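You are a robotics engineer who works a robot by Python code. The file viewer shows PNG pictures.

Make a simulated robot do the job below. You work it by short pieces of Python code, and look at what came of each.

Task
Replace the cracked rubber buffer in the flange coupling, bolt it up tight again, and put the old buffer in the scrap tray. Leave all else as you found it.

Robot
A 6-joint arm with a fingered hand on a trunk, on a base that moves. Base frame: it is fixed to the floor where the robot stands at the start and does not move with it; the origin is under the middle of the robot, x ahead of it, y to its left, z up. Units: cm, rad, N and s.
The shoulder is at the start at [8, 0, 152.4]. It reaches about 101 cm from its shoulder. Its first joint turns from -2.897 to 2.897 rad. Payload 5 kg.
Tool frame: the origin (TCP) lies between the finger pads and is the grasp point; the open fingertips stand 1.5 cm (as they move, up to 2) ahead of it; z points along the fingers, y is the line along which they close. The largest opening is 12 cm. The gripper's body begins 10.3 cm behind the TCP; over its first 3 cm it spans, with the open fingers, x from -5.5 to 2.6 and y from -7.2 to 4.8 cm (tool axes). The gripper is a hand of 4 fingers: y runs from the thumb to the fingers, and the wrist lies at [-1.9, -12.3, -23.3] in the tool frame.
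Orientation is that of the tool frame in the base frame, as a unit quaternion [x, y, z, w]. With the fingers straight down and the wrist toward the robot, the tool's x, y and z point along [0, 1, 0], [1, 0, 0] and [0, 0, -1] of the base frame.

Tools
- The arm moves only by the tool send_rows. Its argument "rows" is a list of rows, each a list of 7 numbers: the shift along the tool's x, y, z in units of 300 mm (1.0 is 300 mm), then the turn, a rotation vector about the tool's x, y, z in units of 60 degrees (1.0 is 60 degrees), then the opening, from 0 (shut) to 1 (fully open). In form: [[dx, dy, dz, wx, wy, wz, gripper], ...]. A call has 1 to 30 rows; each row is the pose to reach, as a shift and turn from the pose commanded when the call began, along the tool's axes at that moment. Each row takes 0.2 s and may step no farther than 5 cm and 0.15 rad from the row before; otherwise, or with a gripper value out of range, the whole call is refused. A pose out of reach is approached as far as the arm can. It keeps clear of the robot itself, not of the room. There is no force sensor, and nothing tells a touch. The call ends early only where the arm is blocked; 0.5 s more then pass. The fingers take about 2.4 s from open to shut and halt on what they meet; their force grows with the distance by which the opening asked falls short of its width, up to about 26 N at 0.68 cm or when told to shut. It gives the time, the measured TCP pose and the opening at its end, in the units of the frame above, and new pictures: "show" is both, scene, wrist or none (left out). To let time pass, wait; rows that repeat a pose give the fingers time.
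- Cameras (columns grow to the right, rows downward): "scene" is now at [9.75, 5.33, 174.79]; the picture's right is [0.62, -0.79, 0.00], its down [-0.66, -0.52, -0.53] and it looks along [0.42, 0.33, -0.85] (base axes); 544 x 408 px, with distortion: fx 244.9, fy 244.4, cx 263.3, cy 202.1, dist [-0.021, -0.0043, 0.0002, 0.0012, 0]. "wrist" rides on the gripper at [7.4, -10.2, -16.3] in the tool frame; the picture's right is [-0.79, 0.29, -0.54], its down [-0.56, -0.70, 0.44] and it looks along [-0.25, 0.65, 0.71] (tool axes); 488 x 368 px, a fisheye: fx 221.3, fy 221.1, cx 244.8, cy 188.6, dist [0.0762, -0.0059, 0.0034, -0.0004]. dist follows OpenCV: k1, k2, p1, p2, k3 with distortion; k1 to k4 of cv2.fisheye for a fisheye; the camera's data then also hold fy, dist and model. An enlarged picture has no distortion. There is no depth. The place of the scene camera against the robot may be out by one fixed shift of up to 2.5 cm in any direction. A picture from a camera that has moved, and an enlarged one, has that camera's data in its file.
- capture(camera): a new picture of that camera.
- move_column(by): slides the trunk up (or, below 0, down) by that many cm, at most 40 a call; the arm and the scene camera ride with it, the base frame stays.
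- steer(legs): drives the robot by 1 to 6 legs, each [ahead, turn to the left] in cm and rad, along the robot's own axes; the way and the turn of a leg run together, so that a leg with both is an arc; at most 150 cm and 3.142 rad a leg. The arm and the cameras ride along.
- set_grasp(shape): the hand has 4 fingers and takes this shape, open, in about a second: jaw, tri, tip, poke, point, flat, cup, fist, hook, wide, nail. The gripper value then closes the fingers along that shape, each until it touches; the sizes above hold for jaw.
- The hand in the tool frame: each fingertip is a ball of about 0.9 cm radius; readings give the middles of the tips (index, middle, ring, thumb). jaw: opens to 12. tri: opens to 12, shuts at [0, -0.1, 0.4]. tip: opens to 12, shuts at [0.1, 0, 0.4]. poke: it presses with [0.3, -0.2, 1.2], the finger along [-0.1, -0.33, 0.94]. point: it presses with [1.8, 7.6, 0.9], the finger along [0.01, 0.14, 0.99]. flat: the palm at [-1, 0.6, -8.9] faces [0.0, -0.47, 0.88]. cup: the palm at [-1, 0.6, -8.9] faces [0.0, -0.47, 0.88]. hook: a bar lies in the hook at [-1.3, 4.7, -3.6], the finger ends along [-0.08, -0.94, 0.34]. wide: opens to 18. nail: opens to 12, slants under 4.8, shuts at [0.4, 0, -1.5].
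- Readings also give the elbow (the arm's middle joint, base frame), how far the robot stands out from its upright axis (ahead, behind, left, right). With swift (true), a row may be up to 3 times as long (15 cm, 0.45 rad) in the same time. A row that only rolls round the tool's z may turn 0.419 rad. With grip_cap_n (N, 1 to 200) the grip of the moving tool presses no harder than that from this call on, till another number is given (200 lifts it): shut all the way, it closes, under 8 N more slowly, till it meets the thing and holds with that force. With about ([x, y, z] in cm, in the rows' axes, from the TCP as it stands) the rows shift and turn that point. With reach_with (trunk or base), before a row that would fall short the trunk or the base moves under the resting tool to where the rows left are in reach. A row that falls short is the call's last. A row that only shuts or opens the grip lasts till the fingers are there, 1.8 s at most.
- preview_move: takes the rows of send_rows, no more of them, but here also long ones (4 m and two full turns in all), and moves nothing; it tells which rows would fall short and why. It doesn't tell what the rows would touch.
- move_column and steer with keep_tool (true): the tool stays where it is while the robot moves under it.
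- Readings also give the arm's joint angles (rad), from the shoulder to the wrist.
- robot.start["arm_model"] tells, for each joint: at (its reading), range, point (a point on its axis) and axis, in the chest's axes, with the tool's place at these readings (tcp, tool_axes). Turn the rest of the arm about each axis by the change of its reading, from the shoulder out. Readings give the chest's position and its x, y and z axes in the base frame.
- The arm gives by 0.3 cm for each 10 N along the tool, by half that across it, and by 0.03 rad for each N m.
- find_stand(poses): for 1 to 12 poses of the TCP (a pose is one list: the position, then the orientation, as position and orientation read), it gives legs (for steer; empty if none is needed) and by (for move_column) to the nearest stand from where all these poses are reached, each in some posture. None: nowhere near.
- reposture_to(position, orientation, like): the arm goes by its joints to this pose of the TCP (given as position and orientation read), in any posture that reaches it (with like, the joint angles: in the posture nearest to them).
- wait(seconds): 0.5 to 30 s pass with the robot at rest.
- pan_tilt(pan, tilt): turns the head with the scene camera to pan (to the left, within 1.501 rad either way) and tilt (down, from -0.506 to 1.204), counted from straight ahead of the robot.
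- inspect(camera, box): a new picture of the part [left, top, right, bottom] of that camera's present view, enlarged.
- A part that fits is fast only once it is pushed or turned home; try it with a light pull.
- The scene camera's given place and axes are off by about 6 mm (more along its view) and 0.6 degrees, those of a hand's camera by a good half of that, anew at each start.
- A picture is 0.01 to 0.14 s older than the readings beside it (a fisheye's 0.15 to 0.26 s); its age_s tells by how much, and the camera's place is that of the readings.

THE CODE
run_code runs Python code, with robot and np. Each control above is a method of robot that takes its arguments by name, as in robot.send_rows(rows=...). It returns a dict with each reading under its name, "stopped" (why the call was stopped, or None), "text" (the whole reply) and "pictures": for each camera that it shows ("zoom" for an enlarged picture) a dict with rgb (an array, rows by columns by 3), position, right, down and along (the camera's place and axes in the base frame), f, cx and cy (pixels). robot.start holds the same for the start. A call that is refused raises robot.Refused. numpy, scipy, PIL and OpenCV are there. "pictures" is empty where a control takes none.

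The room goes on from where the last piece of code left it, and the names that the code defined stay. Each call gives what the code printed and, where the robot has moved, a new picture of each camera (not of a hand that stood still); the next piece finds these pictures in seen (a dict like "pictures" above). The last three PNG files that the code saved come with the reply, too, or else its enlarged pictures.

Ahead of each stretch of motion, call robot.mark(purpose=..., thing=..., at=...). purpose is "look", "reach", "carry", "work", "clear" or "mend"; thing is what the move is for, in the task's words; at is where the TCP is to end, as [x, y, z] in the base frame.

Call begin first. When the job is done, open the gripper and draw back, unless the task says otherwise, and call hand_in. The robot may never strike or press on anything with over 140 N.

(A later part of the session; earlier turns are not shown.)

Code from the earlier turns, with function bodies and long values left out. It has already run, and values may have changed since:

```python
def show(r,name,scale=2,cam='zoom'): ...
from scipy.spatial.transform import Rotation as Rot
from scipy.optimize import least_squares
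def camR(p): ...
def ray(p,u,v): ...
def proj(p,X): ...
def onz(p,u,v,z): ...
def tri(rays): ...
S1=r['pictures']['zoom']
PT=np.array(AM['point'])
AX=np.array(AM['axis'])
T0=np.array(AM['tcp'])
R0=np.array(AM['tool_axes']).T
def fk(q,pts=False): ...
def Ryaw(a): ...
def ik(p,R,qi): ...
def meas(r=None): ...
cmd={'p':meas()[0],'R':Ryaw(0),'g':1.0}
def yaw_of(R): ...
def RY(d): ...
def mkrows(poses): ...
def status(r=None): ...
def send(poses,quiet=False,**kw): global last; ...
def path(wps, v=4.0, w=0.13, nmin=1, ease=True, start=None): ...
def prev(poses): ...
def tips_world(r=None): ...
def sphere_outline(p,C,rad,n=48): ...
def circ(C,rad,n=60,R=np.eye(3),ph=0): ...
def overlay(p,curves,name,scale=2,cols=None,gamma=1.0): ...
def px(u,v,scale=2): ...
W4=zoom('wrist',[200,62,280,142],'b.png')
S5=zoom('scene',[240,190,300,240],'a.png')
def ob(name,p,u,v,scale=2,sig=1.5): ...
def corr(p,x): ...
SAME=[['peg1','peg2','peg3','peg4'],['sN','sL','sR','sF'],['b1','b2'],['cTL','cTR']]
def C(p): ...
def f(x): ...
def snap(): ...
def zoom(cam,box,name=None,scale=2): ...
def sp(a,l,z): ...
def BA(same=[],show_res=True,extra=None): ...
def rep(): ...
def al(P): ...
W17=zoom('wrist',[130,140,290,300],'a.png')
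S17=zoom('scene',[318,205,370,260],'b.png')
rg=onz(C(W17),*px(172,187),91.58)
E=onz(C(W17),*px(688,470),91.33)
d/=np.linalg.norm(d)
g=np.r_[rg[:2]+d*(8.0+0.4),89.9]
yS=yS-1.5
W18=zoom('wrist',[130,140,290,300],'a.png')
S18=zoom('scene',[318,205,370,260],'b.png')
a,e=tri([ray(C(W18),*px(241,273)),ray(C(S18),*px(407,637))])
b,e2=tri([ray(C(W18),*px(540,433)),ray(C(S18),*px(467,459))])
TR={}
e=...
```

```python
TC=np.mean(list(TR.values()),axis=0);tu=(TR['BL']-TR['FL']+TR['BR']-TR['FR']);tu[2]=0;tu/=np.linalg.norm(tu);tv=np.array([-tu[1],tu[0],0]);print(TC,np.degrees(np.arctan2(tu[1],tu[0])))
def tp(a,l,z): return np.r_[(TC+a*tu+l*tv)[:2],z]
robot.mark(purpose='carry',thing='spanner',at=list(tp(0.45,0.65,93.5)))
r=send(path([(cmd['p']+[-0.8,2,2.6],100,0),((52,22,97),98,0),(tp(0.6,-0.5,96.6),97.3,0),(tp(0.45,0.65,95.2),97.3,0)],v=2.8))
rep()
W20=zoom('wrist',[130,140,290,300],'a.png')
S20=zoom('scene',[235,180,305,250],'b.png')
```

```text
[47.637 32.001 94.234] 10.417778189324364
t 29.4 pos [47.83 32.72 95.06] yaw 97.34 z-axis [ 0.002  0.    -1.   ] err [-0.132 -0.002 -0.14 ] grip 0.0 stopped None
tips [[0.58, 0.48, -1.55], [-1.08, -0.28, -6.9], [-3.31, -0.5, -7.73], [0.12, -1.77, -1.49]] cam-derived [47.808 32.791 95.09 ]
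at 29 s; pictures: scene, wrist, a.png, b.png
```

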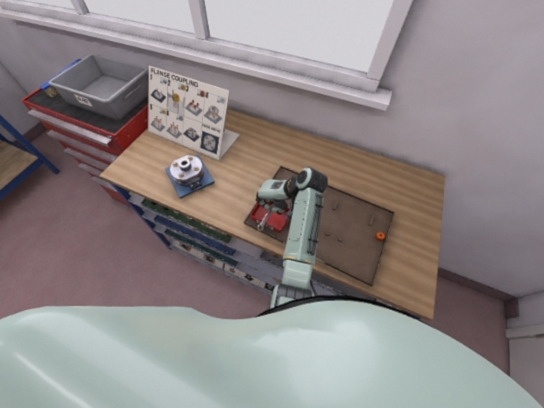

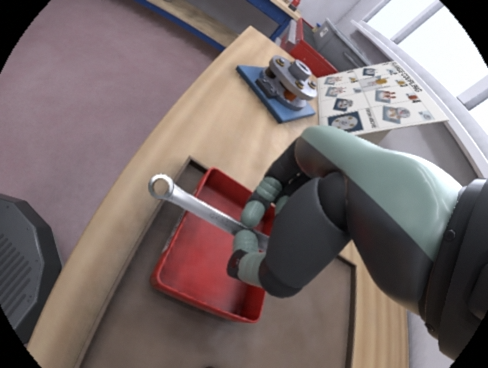

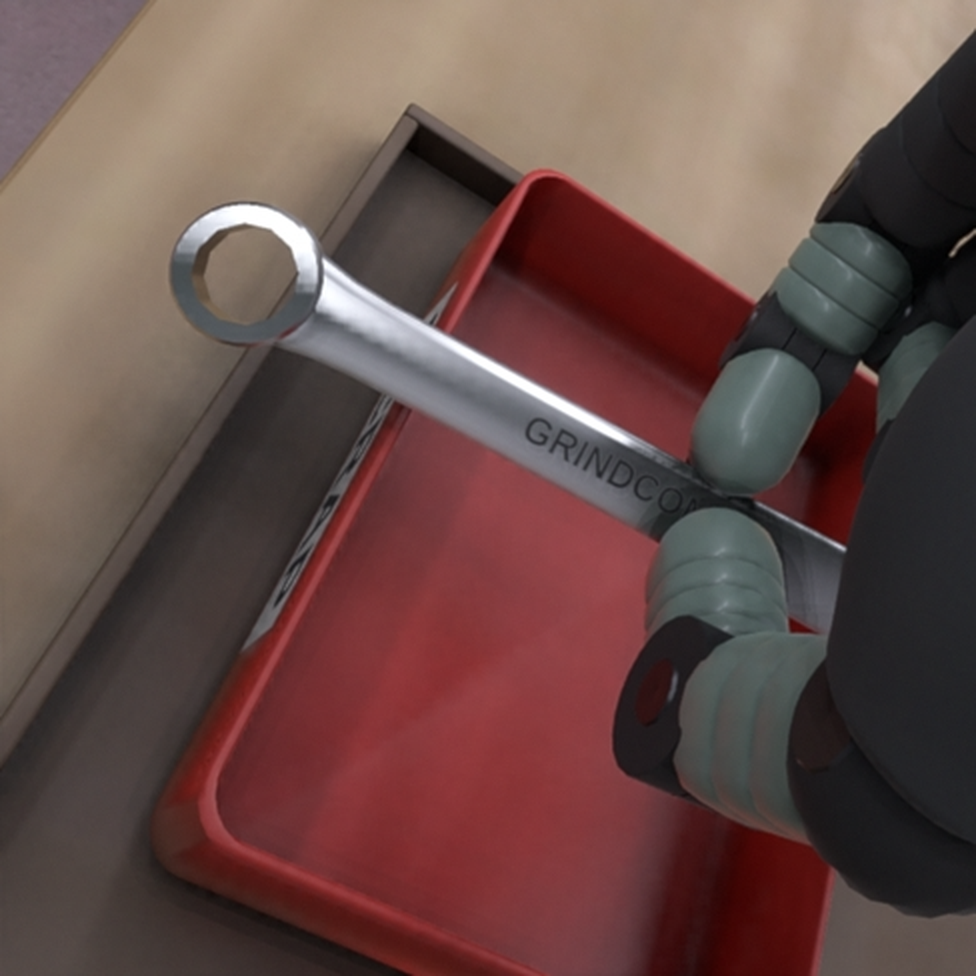

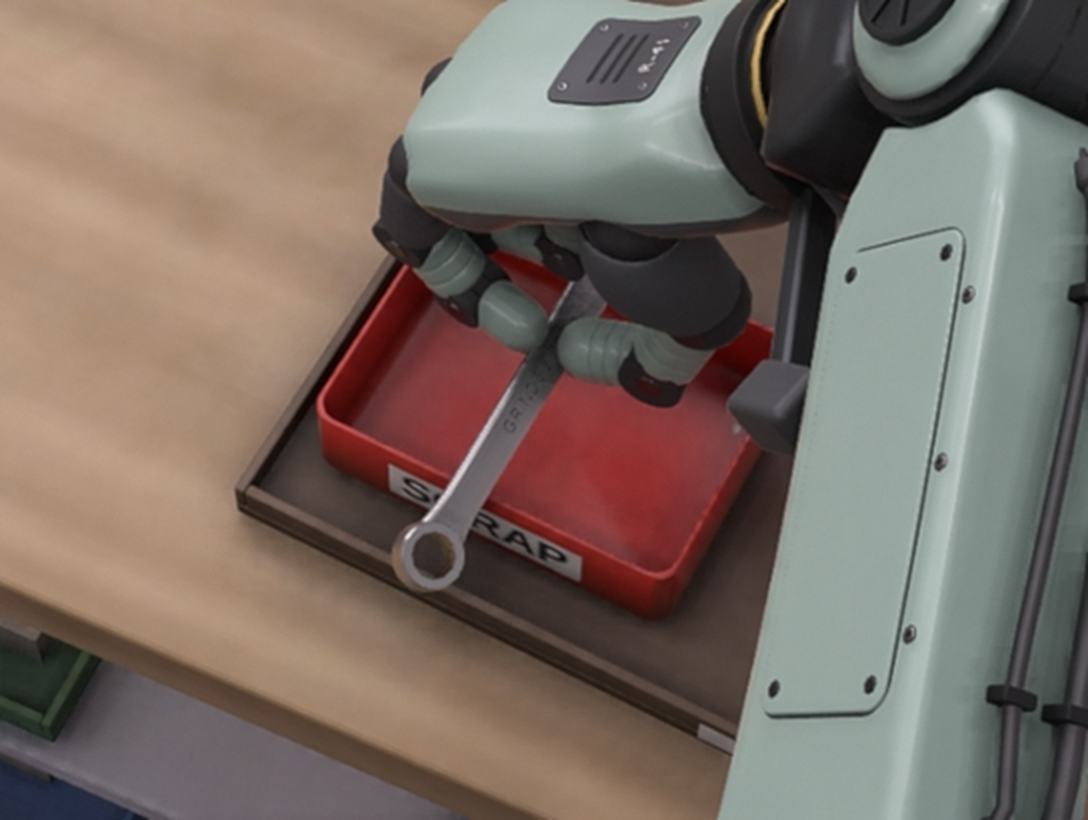

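```python
W21=zoom('wrist',[255,48,325,118],'c.png')
r=send([(tp(0.45,0.65,z),RY(97.3),0.0) for z in(94.4,93.8,93.5)]+[(tp(0.45,0.65,93.5),RY(97.3),0.22)])
robot.mark(purpose='reach',thing='spanner',at=list(tp(2.0,0,94.9)))
r=send(path([(tp(0.7,0.4,95.0),98,0.4),(tp(2.0,0.2,96.7),99,0.6)],v=1.5))
last=robot.set_grasp(shape='tri');cmd['g']=1.0
rep()
W22=zoom('wrist',[130,140,290,300],'a.png')
S22=zoom('scene',[240,185,300,245],'b.png')
```

```text
t 31.8 pos [47.97 32.79 93.42] yaw 97.34 z-axis [ 0.  0. -1.] err [ 0.008  0.068 -0.08 ] grip 2.74 stopped None
t 33.3 pos [49.65 32.65 96.76] yaw 98.95 z-axis [ 0.002 -0.002 -1.   ] err [0.082 0.091 0.06 ] grip 6.31 stopped None
tips [[1.04, 6.63, 0.45], [-1.1, 6.38, 0.51], [-3.31, -0.84, -6.52], [0.02, -7.03, 0.17]] cam-derived [49.506 32.594 96.69 ]
at 34 s; pictures: scene, wrist, c.png, a.png, b.png
```

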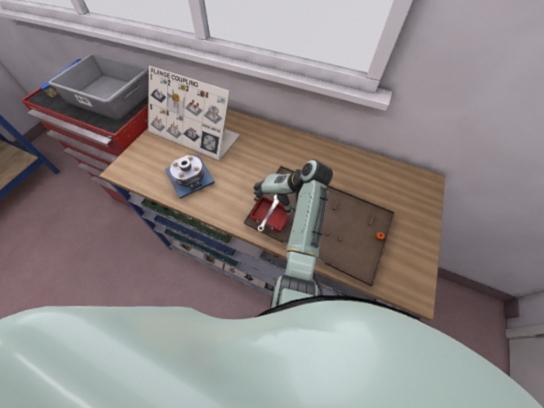

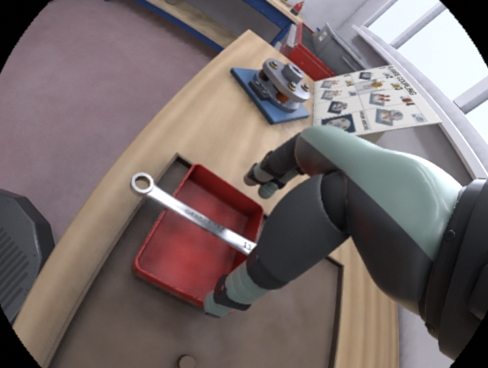

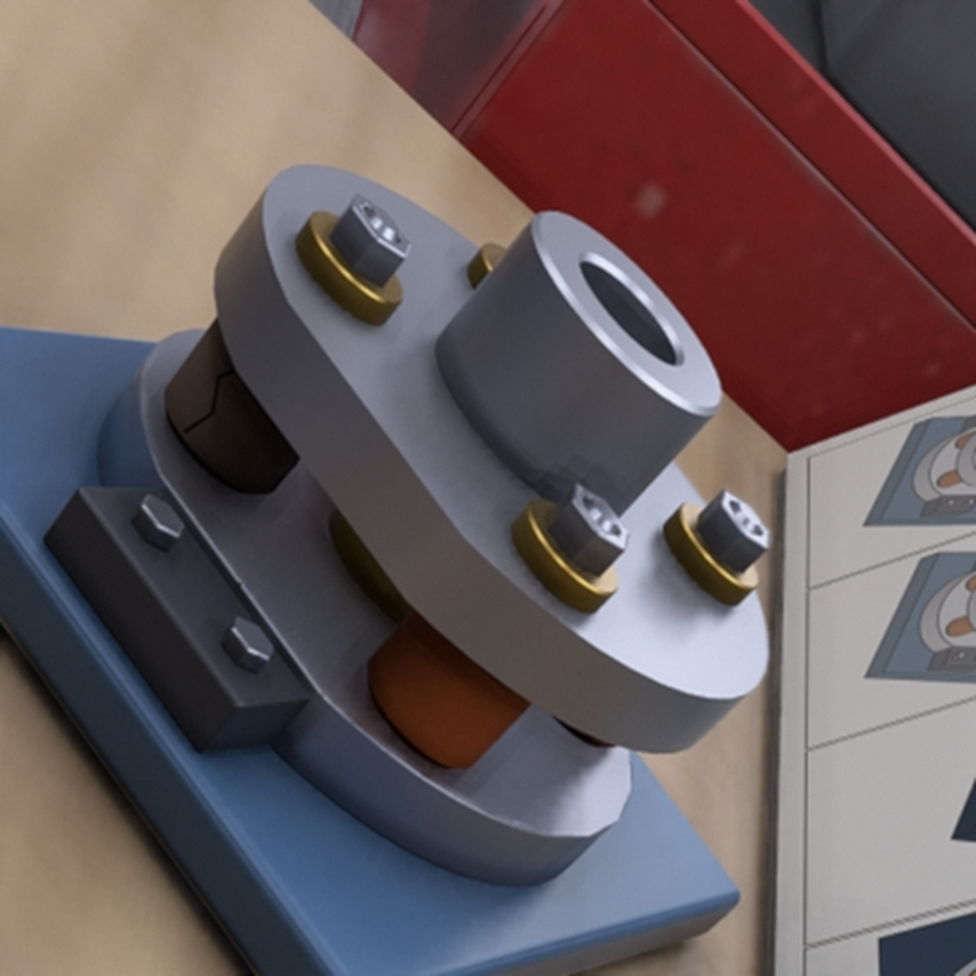

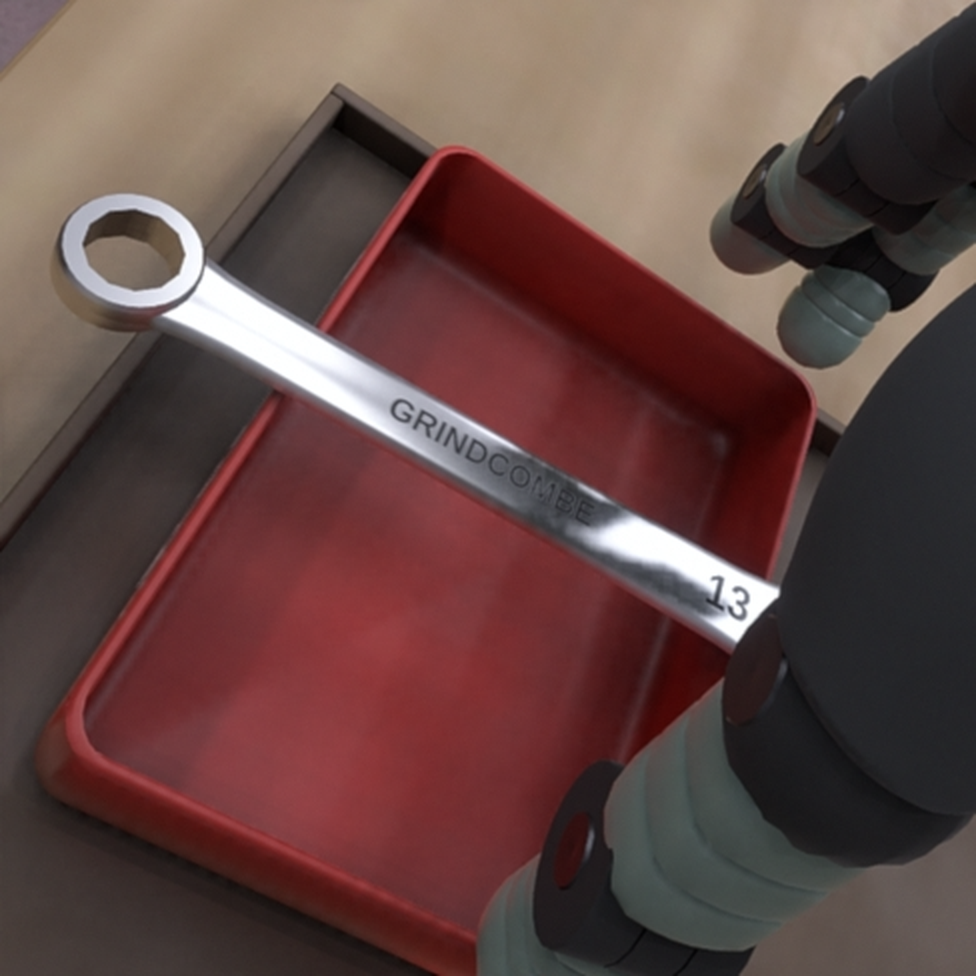

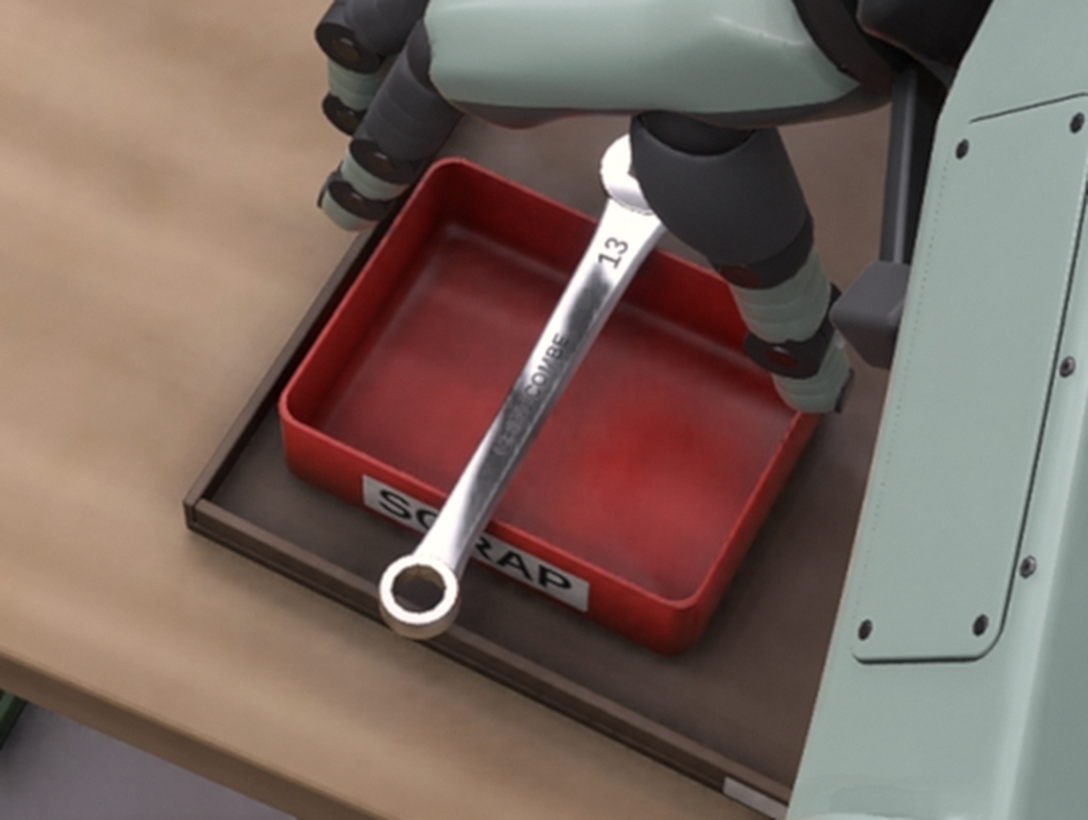

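```python
ob('matFL',W22,337,83);ob('matFL',S22,183,502);ob('matFL',W20,411,102)
ob('ring3',W22,133,250);ob('ring3',S22,419,589);ob('t13',W22,728,597);ob('t13',S22,613,252);ob('E3',W22,582,513);ob('E3',S22,563,342,sig=3)
for n,(u,v) in {'sN':(381,222),'sR':(602,515),'sF':(745,518),'hub':(631,307),'b1':(161,518),'b2':(249,642)}.items(): ob(n,W21,u,v)
CAL,PP=BA(SAME+[['t13','E3']],False)
for k in('ring3','t13','E3','sN','sL','sR','sF','hub','peg3','matFL','b1'): print(k,PP[k])
d=(PP['t13']-PP['ring3'])[:2];d/=np.linalg.norm(d);yS=np.degrees(np.arctan2(d[1],d[0]))+90;print(yS,(PP['ring3']-TC)@tu)
g=np.r_[PP['ring3'][:2]+d*9.9,PP['E3'][2]-0.17+0.4-0.28];print(g)
```

```text
cal [-0.5316, -0.2666, 0.0669, -0.0047, -0.0003, 0.0001, -0.0497, 0.0802, -0.0863, 0.003, 0.0065, 0.0003] 
sd [0.5052, 0.4404, 0.3406, 0.0044, 0.0047, 0.0027, 0.1729, 0.1666, 0.1931, 0.0025, 0.0027, 0.0025] cost 14.778535547352988
ring3 [39.665 30.69  94.922]
t13 [51.29  32.943 94.897]
E3 [48.081 32.301 94.897]
sN [37.455 69.968 97.952]
sL [39.809 76.2   97.957]
sR [43.676 67.709 97.955]
sF [45.99  73.907 97.952]
hub [41.689 71.994 99.388]
peg3 [54.676 10.916 91.441]
matFL [38.85  38.52  91.816]
b1 [37.86  65.665 93.335]
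100.96632396439541 -8.078225926933834
[49.384 32.573 94.847]
at 34 s; pictures: none, as the robot has not moved
```

```python
g[2]=94.6;yS=100.9
robot.mark(purpose='reach',thing='spanner',at=list(g))
r=send([(cmd['p'],RY(99),0.45)]+[(g+[0,0,z],RY(yS),0.2) for z in(1.6,1.0,0.4,0)]+[(g,RY(yS),0.2)],grip_cap_n=200)
rep()
W23=zoom('wrist',[200,180,290,270],'a.png')
S23=zoom('scene',[255,190,290,225],'b.png')
```

```text
t 37.1 pos [49.44 32.67 94.62] yaw 100.78 z-axis [ 0.002  0.    -1.   ] err [0.056 0.097 0.02 ] grip 2.4 stopped None
tips [[1.16, 2.04, 0.54], [-1.08, 2.12, 0.48], [-3.31, -0.82, -6.59], [0.06, -2.34, 0.35]] cam-derived [49.299 32.615 94.58 ]
at 37 s; pictures: scene, wrist, a.png, b.png
```

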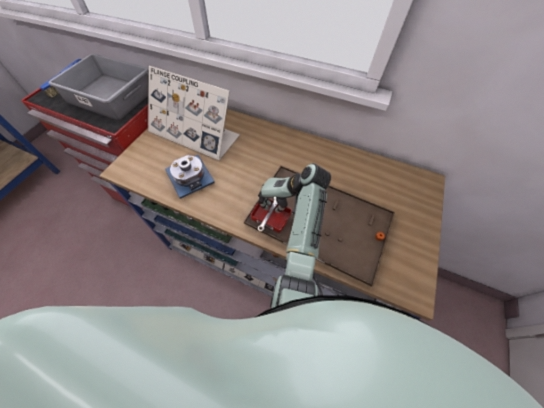

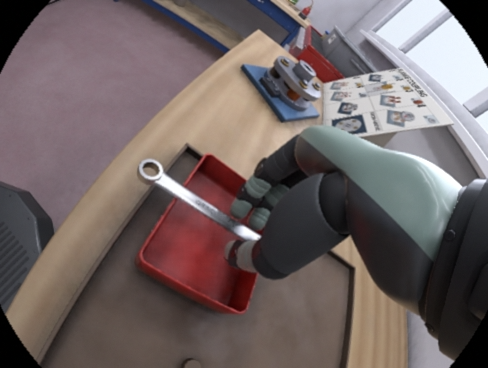

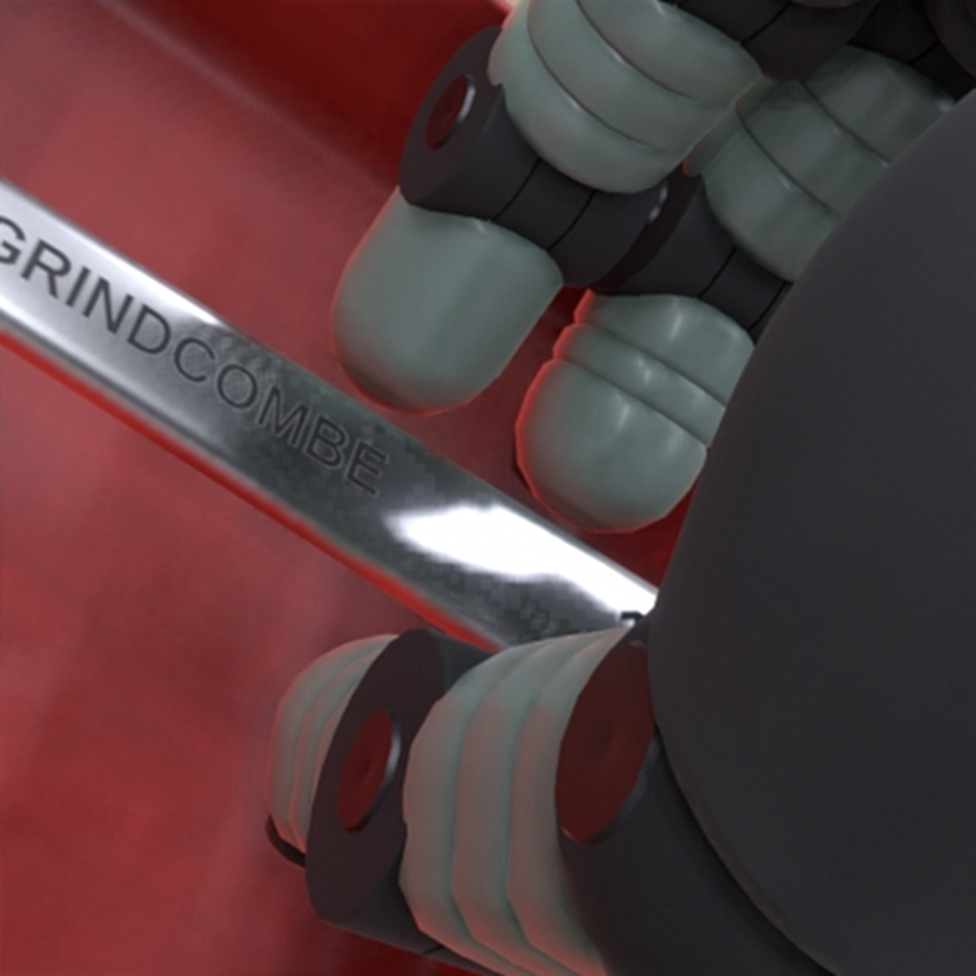

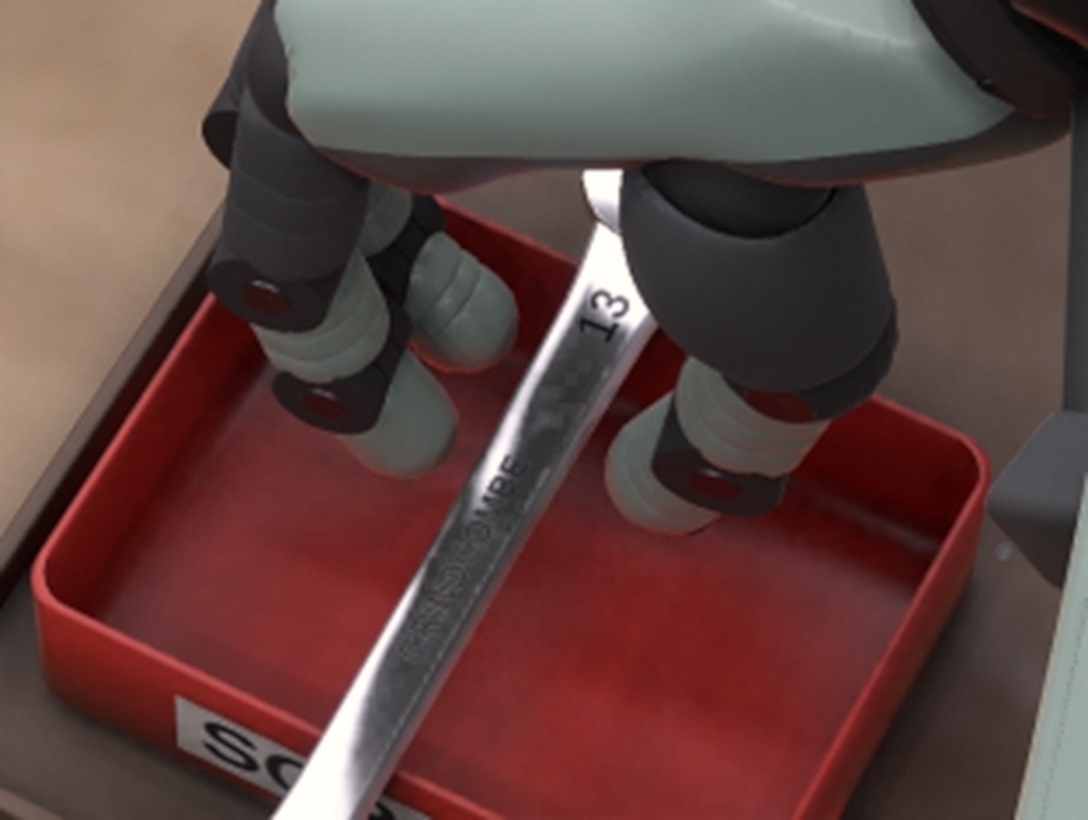

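```python
r=send([(g,RY(yS),0.0)],grip_cap_n=15)
rep()
W24=zoom('wrist',[130,140,290,300],'a.png')
S24=zoom('scene',[250,190,295,235],'b.png')
```

```text
t 38.2 pos [49.53 32.52 94.37] yaw 100.78 z-axis [ 0.002  0.    -1.   ] err [ 0.146 -0.053 -0.23 ] grip 1.01 stopped None
tips [[1.18, 1.22, 0.47], [-1.06, 1.32, 0.36], [-3.25, -0.88, -6.81], [-0.02, -1.64, 0.3]] cam-derived [49.279 32.545 94.46 ]
at 38 s; pictures: scene, wrist, a.png, b.png
```

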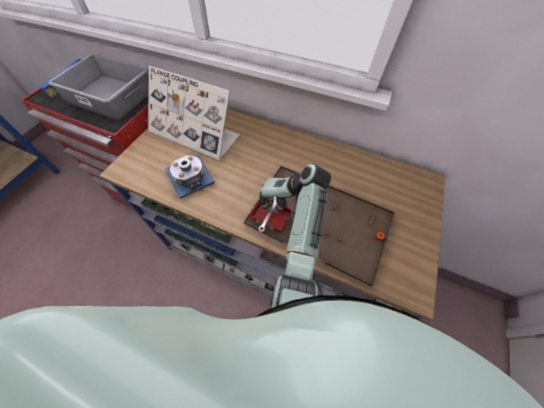

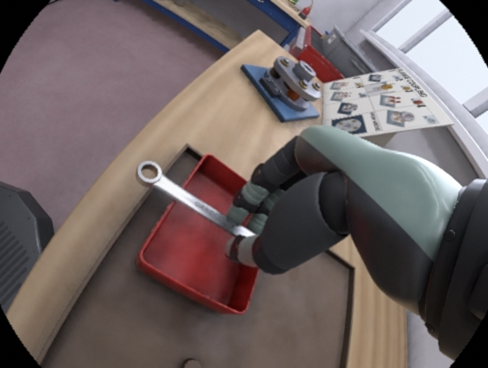

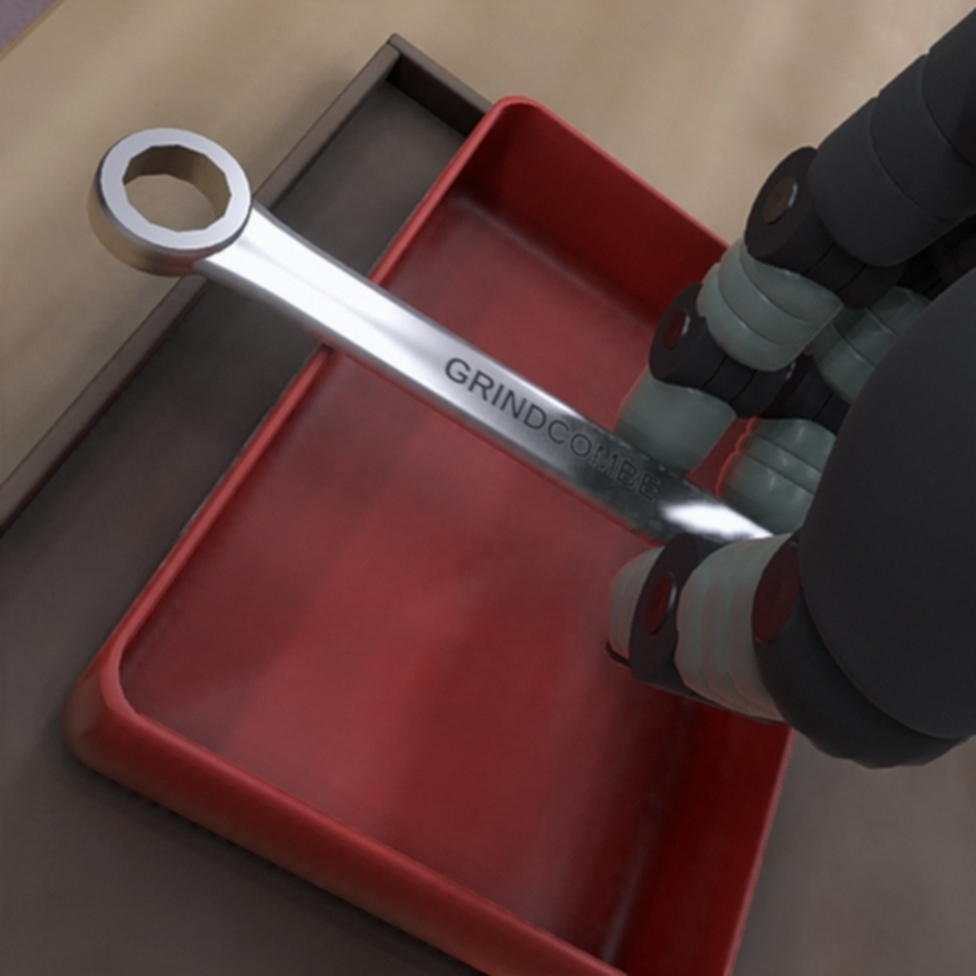

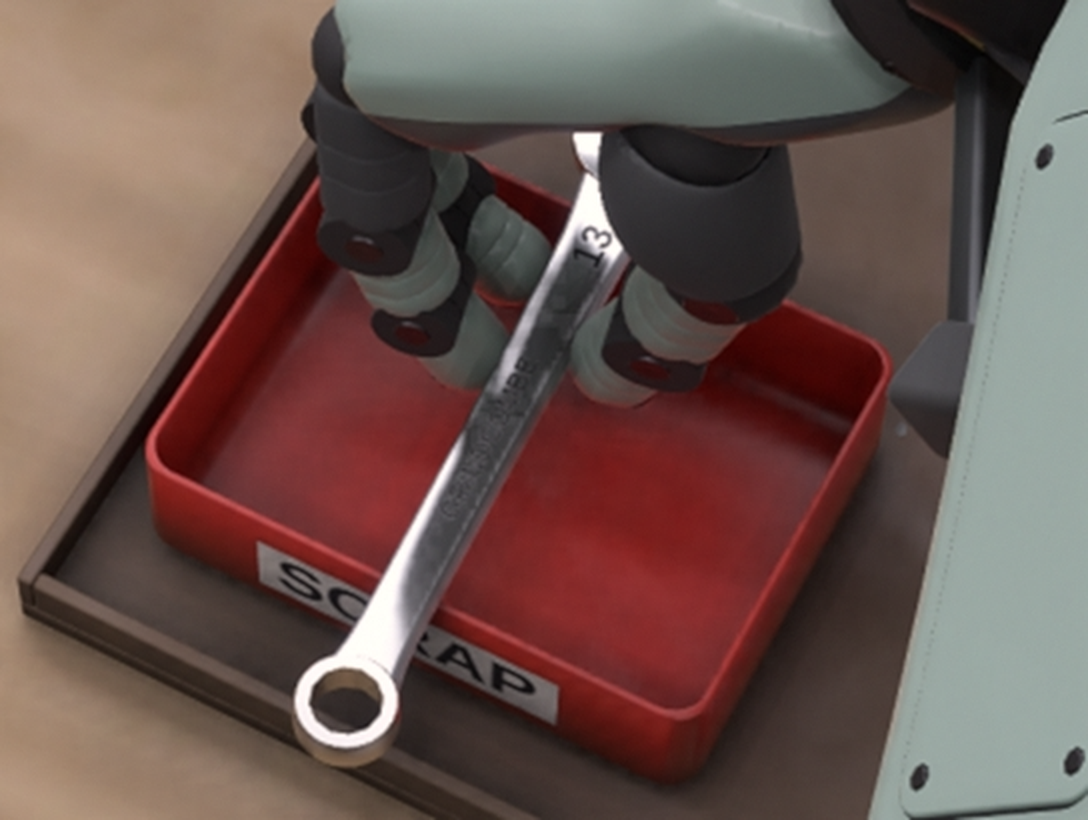

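```python
NUT={k:PP['s'+k][:2].copy() for k in 'NLRF'};HUB=np.mean(list(NUT.values()),axis=0)
for k,v in NUT.items(): print(k,v,np.linalg.norm(v-HUB),np.degrees(np.arctan2(*(v-HUB)[::-1])))
WR=R0.T@(PT[5]-T0);A7=R0.T@AX[6];print(WR,A7)
Lu=np.linalg.norm(PT[3]-PT[1]);Lf=np.linalg.norm(PT[5]-PT[3])
el=lambda v:np.arctan2(v[2],np.hypot(v[0],v[1]));off=el(AX[4])-el(PT[5]-PT[3])
def feas(S,p,R):
    w=p+R@WR-S;h=np.hypot(w[0],w[1]);D=np.linalg.norm(w)
    if D>Lu+Lf-0.6: return -1
    e=el(w)+np.arccos((Lf**2+D*D-Lu**2)/(2*Lf*D))+off
    f=np.array([w[0]/h*np.cos(e),w[1]/h*np.cos(e),np.sin(e)])
    return 1.97-np.arccos(f@(R@A7))
def rng(S,fn,c):
    if feas(S,*fn(c))<0: return None
    lo=hi=c
    while lo>c-200 and feas(S,*fn(lo-2))>0: lo-=2
    while hi<c+200 and feas(S,*fn(hi+2))>0: hi+=2
    return int(lo),int(hi)
dirv=lambda a:np.array([np.cos(np.radians(a)),np.sin(np.radians(a)),0])
for zS in(152.4,156):
 for az in(0,10,20,30):
  for d in(52,56,60):
    S=np.r_[HUB-d*dirv(az)[:2],zS];s=''
    for k in 'NLRF':
        s+=' %s h%s'%(k,rng(S,lambda h:(np.r_[NUT[k],97.6]+9.9*dirv(h),RY(h+90)),az-90))
    for k in 'NLRF':
        s+=' %s p%s'%(k,rng(S,lambda y:(np.r_[NUT[k],98.5],RY(y)),az))
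    print(zS,az,d,S[:2].round(0),s)
```

```text
N [37.455 69.968] 4.7128085331821685 -155.18843664434868
L [39.809 76.2  ] 4.668311402073999 114.33031774151344
R [43.676 67.709] 4.661438538266332 -65.35734140738961
F [45.99  73.907] 4.687344820819046 24.72931811192131
[ -1.944 -12.29  -23.3  ] [-0.     0.602  0.799]
152.4 0 52 [-10.  72.]  N h(-174, 38) L h(-168, 64) R h(-180, -2) F h(-174, -8) N p(-88, 88) L p(-84, 100) R p(-100, 102) F p(-98, 126)
152.4 0 56 [-14.  72.]  N h(-176, 16) L h(-170, 6) R h(-182, -22) F h(-180, -26) N p(-94, 98) L p(-92, 112) R p(-112, 124) F p(-130, 116)
152.4 0 60 [-18.  72.]  N h(-178, -10) L h(-174, -14) R h(-188, -38) F h(-186, -40) N p(-102, 116) L p(-104, 132) R p(-124, 100) F p(-108, 94)
152.4 10 52 [-9. 63.]  N h(-162, 48) L h(-158, 42) R h(-170, 12) F h(-166, 0) N p(-76, 100) L p(-74, 112) R p(-88, 110) F p(-90, 154)
152.4 10 56 [-13.  62.]  N h(-164, 30) L h(-160, 12) R h(-172, -10) F h(-170, -16) N p(-82, 108) L p(-82, 126) R p(-98, 140) F p(-118, 122)
152.4 10 60 [-17.  62.]  N h(-168, 2) L h(-166, -8) R h(-176, -26) F h(-178, -32) N p(-90, 124) L p(-98, 136) R p(-120, 112) F p(-98, 102)
152.4 20 52 [-7. 54.]  N h(-152, 58) L h(-148, 44) R h(-158, 26) F h(-156, 8) N p(-66, 110) L p(-66, 126) R p(-78, 116) F p(-82, 162)
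152.4 20 56 [-11.  53.]  N h(-154, 44) L h(-152, 16) R h(-162, 4) F h(-162, -8) N p(-70, 118) L p(-74, 142) R p(-86, 158) F p(-108, 132)
152.4 20 60 [-15.  51.]  N h(-156, 14) L h(-156, 0) R h(-166, -12) F h(-168, -22) N p(-78, 134) L p(-110, 140) R p(-114, 128) F p(-88, 110)
152.4 30 52 [-3. 46.]  N h(-140, 68) L h(-138, 46) R h(-148, 44) F h(-148, 18) N p(-54, 120) L p(-58, 138) R p(-66, 124) F p(-72, 172)
152.4 30 56 [-7. 44.]  N h(-142, 54) L h(-142, 22) R h(-152, 18) F h(-152, 2) N p(-60, 130) L p(-68, 178) R p(-74, 142) F p(-100, 140)
152.4 30 60 [-10.  42.]  N h(-146, 26) L h(-148, 6) R h(-154, 0) F h(-158, -14) N p(-68, 144) L p(-94, 146) R p(-110, 142) F p(-78, 120)
156 0 52 [-10.  72.]  N h(-180, 58) L h(-174, 20) R h(-186, -12) F h(-182, -16) N p(-98, 100) L p(-94, 114) R p(-112, 150) F p(-120, 130)
156 0 56 [-14.  72.]  N h(-182, 2) L h(-178, -4) R h(-190, -30) F h(-188, -32) N p(-104, 114) L p(-104, 156) R p(-138, 112) F p(-120, 106)
156 0 60 [-18.  72.]  N h(-186, -18) L h(-182, -22) R h(-198, -44) F h(-218, -46) N p(-118, 132) L p(-128, 120) R p(-116, 90) F p(-100, 86)
156 10 52 [-9. 63.]  N h(-168, 68) L h(-164, 24) R h(-176, 0) F h(-174, -8) N p(-86, 110) L p(-86, 128) R p(-100, 132) F p(-134, 138)
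156 10 56 [-13.  62.]  N h(-172, 16) L h(-168, 2) R h(-180, -18) F h(-180, -24) N p(-92, 122) L p(-98, 156) R p(-134, 126) F p(-108, 112)
156 10 60 [-17.  62.]  N h(-174, -6) L h(-174, -14) R h(-186, -32) F h(-208, -38) N p(-106, 146) L p(-114, 124) R p(-110, 104) F p(-90, 94)
156 20 52 [-7. 54.]  N h(-158, 78) L h(-156, 30) R h(-166, 14) F h(-164, 0) N p(-74, 122) L p(-78, 140) R p(-90, 134) F p(-124, 146)
156 20 56 [-11.  53.]  N h(-160, 28) L h(-160, 8) R h(-170, -4) F h(-170, -14) N p(-82, 132) L p(-92, 158) R p(-130, 142) F p(-98, 122)
156 20 60 [-15.  51.]  N h(-164, 6) L h(-166, -8) R h(-176, -20) F h(-198, -28) N p(-94, 158) L p(-100, 130) R p(-104, 118) F p(-80, 102)
156 30 52 [-3. 46.]  N h(-146, 88) L h(-146, 34) R h(-156, 30) F h(-156, 10) N p(-64, 132) L p(-70, 156) R p(-78, 140) F p(-114, 156)
156 30 56 [-7. 44.]  N h(-150, 38) L h(-150, 14) R h(-158, 10) F h(-162, -6) N p(-70, 144) L p(-110, 160) R p(-92, 158) F p(-90, 130)
156 30 60 [-10.  42.]  N h(-152, 16) L h(-156, 0) R h(-164, -6) F h(-190, -20) N p(-84, 168) L p(-84, 136) R p(-98, 132) F p(-70, 112)
at 38 s; pictures: none, as the robot has not moved
```

```python
BUF=onz(C(S1|{'cam':'scene'}),843/2,470/2,93.0);print(BUF)
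for az,d in((30,53),(30,56),(35,54),(35,57),(40,56),(40,58)):
  for zS in(144,150,156):
    S=np.r_[HUB-d*dirv(az)[:2],zS];s=''
    for k in 'NLRF':
        s+=' %s h%s'%(k,rng(S,lambda h:(np.r_[NUT[k],97.6]+9.9*dirv(h),RY(h+90)),az-90))
    for k in 'NLRF':
        s+=' %s p%s'%(k,rng(S,lambda y:(np.r_[NUT[k],98.5],RY(y)),az))
    print(az,d,zS,S[:2].round(0),s,'tray',rng(S,lambda y:(tp(2,0,95),RY(y)),0),'buf %.0f'%np.linalg.norm(BUF[:2]-S[:2]))
P0=robot.start['pictures']['scene']|{'cam':'scene'}
for k,(u,v) in {'bench_fl':(100,176),'bench_fr':(433,319),'mid':(250,241)}.items(): print(k,onz(C(P0),u,v,90.6))
for k,(u,v,z) in {'cart':(117,135,90),'cart2':(25,101,90),'rack':(58,172,0)}.items(): print(k,onz(C(P0),u,v,z))
```

```text
[65.111 -4.926 93.   ]
30 53 144 [-4. 45.]  N h(-126, 36) L h(-124, 80) R h(-134, 58) F h(-132, 30) N p(-36, 100) L p(-38, 114) R p(-48, 102) F p(-50, 118) tray (-98, 80) buf 86
30 53 150 [-4. 45.]  N h(-136, 62) L h(-136, 46) R h(-144, 44) F h(-144, 18) N p(-50, 116) L p(-54, 132) R p(-62, 120) F p(-68, 146) tray (-116, 110) buf 86
30 53 156 [-4. 45.]  N h(-148, 96) L h(-146, 28) R h(-156, 24) F h(-156, 6) N p(-66, 134) L p(-72, 168) R p(-80, 146) F p(-108, 148) tray (-154, 108) buf 86
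30 56 144 [-7. 44.]  N h(-126, 50) L h(-126, 42) R h(-136, 38) F h(-136, 14) N p(-40, 106) L p(-44, 122) R p(-52, 110) F p(-58, 132) tray (-100, 90) buf 87
30 56 150 [-7. 44.]  N h(-138, 86) L h(-138, 28) R h(-146, 24) F h(-146, 6) N p(-54, 122) L p(-60, 142) R p(-66, 128) F p(-80, 148) tray (-122, 118) buf 87
30 56 156 [-7. 44.]  N h(-150, 38) L h(-150, 14) R h(-158, 10) F h(-162, -6) N p(-70, 144) L p(-110, 160) R p(-92, 158) F p(-90, 130) tray (-138, 96) buf 87
35 54 144 [-3. 41.]  N h(-121, 45) L h(-119, 59) R h(-129, 71) F h(-129, 29) N p(-31, 107) L p(-35, 123) R p(-43, 109) F p(-47, 127) tray (-90, 78) buf 82
35 54 150 [-3. 41.]  N h(-131, 75) L h(-131, 43) R h(-139, 45) F h(-139, 19) N p(-45, 123) L p(-51, 141) R p(-57, 125) F p(-65, 167) tray (-106, 98) buf 82
35 54 156 [-3. 41.]  N h(-143, 61) L h(-143, 27) R h(-151, 25) F h(-153, 7) N p(-61, 143) L p(-73, 181) R p(-75, 157) F p(-97, 147) tray (-134, 134) buf 82
35 57 144 [-5. 39.]  N h(-121, 65) L h(-123, 37) R h(-131, 39) F h(-131, 15) N p(-35, 113) L p(-41, 129) R p(-47, 115) F p(-55, 147) tray (-92, 86) buf 83
35 57 150 [-5. 39.]  N h(-133, 61) L h(-135, 27) R h(-141, 25) F h(-143, 7) N p(-51, 129) L p(-59, 161) R p(-63, 137) F p(-95, 145) tray (-108, 112) buf 83
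35 57 156 [-5. 39.]  N h(-145, 37) L h(-147, 13) R h(-155, 11) F h(-159, -5) N p(-67, 155) L p(-95, 155) R p(-93, 159) F p(-81, 131) tray (-150, 116) buf 83
40 56 144 [-1. 36.]  N h(-116, 62) L h(-118, 46) R h(-124, 56) F h(-126, 24) N p(-28, 116) L p(-36, 134) R p(-40, 118) F p(-48, 140) tray (-82, 80) buf 78
40 56 150 [-1. 36.]  N h(-128, 98) L h(-128, 34) R h(-136, 38) F h(-138, 16) N p(-44, 132) L p(-52, 158) R p(-56, 136) F p(-70, 158) tray (-96, 98) buf 78
40 56 156 [-1. 36.]  N h(-138, 48) L h(-142, 22) R h(-148, 22) F h(-152, 4) N p(-60, 156) L p(-94, 164) R p(-76, 178) F p(-82, 140) tray (-118, 142) buf 78
40 58 144 [-3. 35.]  N h(-118, 84) L h(-120, 36) R h(-126, 40) F h(-128, 16) N p(-32, 120) L p(-40, 140) R p(-44, 122) F p(-54, 158) tray (-82, 84) buf 79
40 58 150 [-3. 35.]  N h(-128, 54) L h(-130, 26) R h(-138, 28) F h(-140, 8) N p(-46, 138) L p(-58, 170) R p(-60, 146) F p(-86, 146) tray (-98, 104) buf 79
40 58 156 [-3. 35.]  N h(-140, 36) L h(-144, 14) R h(-150, 14) F h(-158, -2) N p(-66, 170) L p(-82, 152) R p(-106, 160) F p(-70, 130) tray (-124, 148) buf 79
bench_fl [ 17.206 103.595  90.6  ]
bench_fr [ 49.858 -30.619  90.6  ]
mid [34.671 31.886 90.6  ]
cart [ 37.248 120.968  90.   ]
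cart2 [ 20.376 190.029  90.   ]
rack [  3.141 244.939   0.   ]
at 38 s; pictures: none, as the robot has not moved
```

```python
robot.mark(purpose='carry',thing='spanner',at=[38,56,104])
pp=path([(g+[0,0.2,1.8],100.5,0),((47,38,100.5),85,0),((38,56,104),25,0)],v=3.5)
r=send(pp,grip_cap_n=200)
rep()
W25=zoom('wrist',[110,110,290,290],'a.png')
W25b=zoom('wrist',[128,150,172,194],'b.png')
```

```text
t 41.3 pos [ 38.25  55.94 103.99] yaw 25.16 z-axis [ 0.004 -0.    -1.   ] err [ 0.25 -0.06 -0.01] grip 0.0 stopped None
tips [[1.23, 0.33, 0.41], [-1.19, 0.16, 0.18], [-3.33, -0.57, -7.78], [0.07, -0.05, 0.01]] cam-derived [ 38.006  55.97  103.99 ]
at 41 s; pictures: scene, wrist, a.png, b.png
```

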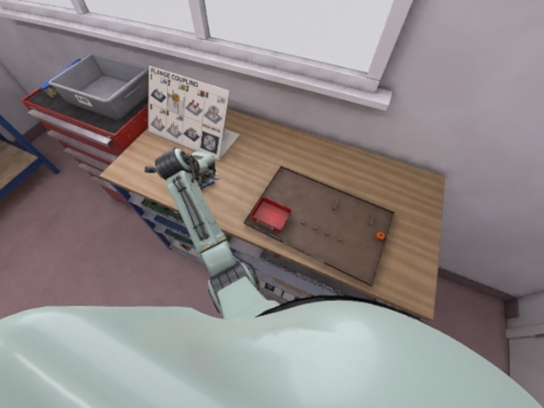

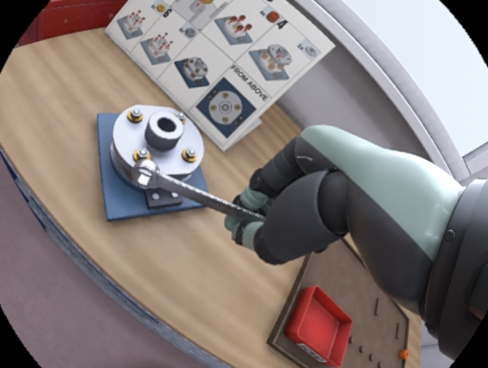

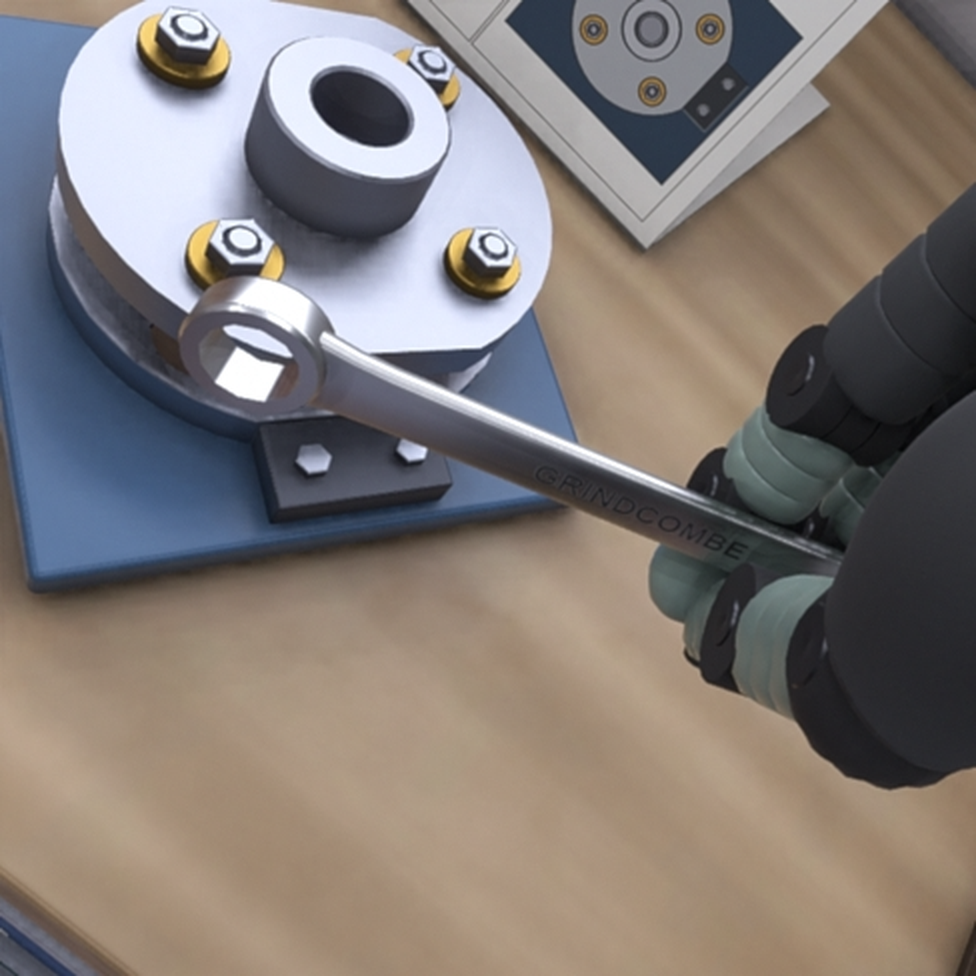

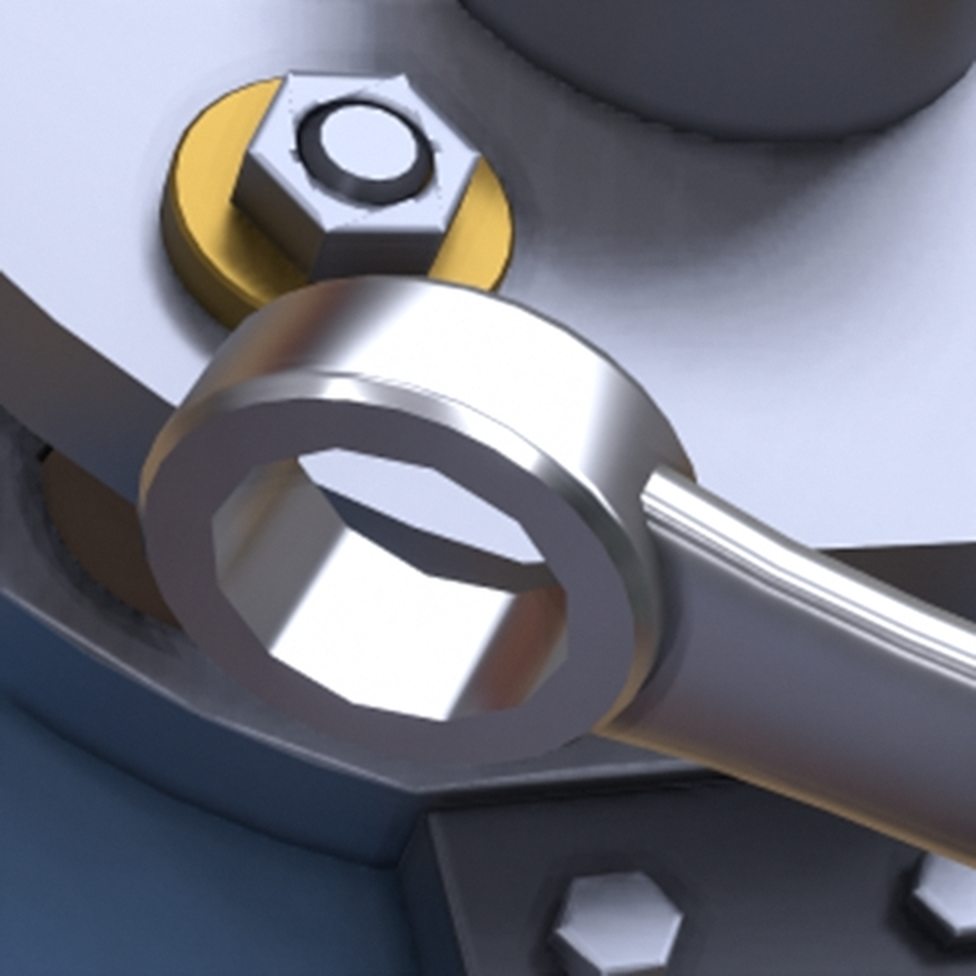

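```python
def fit_ring(p,verts,rho=0.743,x0=None,extra=None):
    V=np.array([px(*a) for a in verts]);pc=C(p);Rt=cmd['R'];out=[]
    o,d=ray(pc,*V.mean(0))
    def f(x):
        R=Rot.from_rotvec(x[3:6]).as_matrix();t=-np.arange(12)*np.pi/6
        X=x[:3]+(rho*np.c_[np.cos(t),np.sin(t),0*t])@R.T
        res=(proj(pc,X)-V).ravel()
        return res if extra is None else np.r_[res,extra(x)]
    for R in Rot.random(24,random_state=1):
        s=least_squares(f,np.r_[o+19*d,R.as_rotvec()]);out.append(s)
    out.sort(key=lambda s:s.cost);res=[]
    for s in out:
        R=Rot.from_rotvec(s.x[3:6]).as_matrix()
        if all(np.linalg.norm(R[:,2]-r[1][:,2])>0.05 for r in res) and (s.x[:3]-o)@d>0: res.append((s.x[:3],R,s.cost))
    return res[:2]
res=fit_ring(W25b,[(213,520),(258,467),(338,446),(432,467),(515,521),(565,592),(567,662),(525,708),(446,721),(354,704),(272,652),(219,583)])
for c,R,k in res: print(k,c,'tool',cmd['R'].T@(c-cmd['p']),'n tool',cmd['R'].T@R[:,2])
S25=zoom('scene',[165,145,225,200],'a.png')
W25c=zoom('wrist',[215,175,285,255],'b.png')
```

```text
7.921740700837315 [ 32.404  64.137 105.531] tool [ 9.74  -1.633 -1.531] n tool [-0.155 -0.962 -0.223]
38.03353777268267 [ 32.425  64.152 105.518] tool [ 9.745 -1.607 -1.518] n tool [-0.039  0.252 -0.967]
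at 41 s; pictures: a.png, b.png
```

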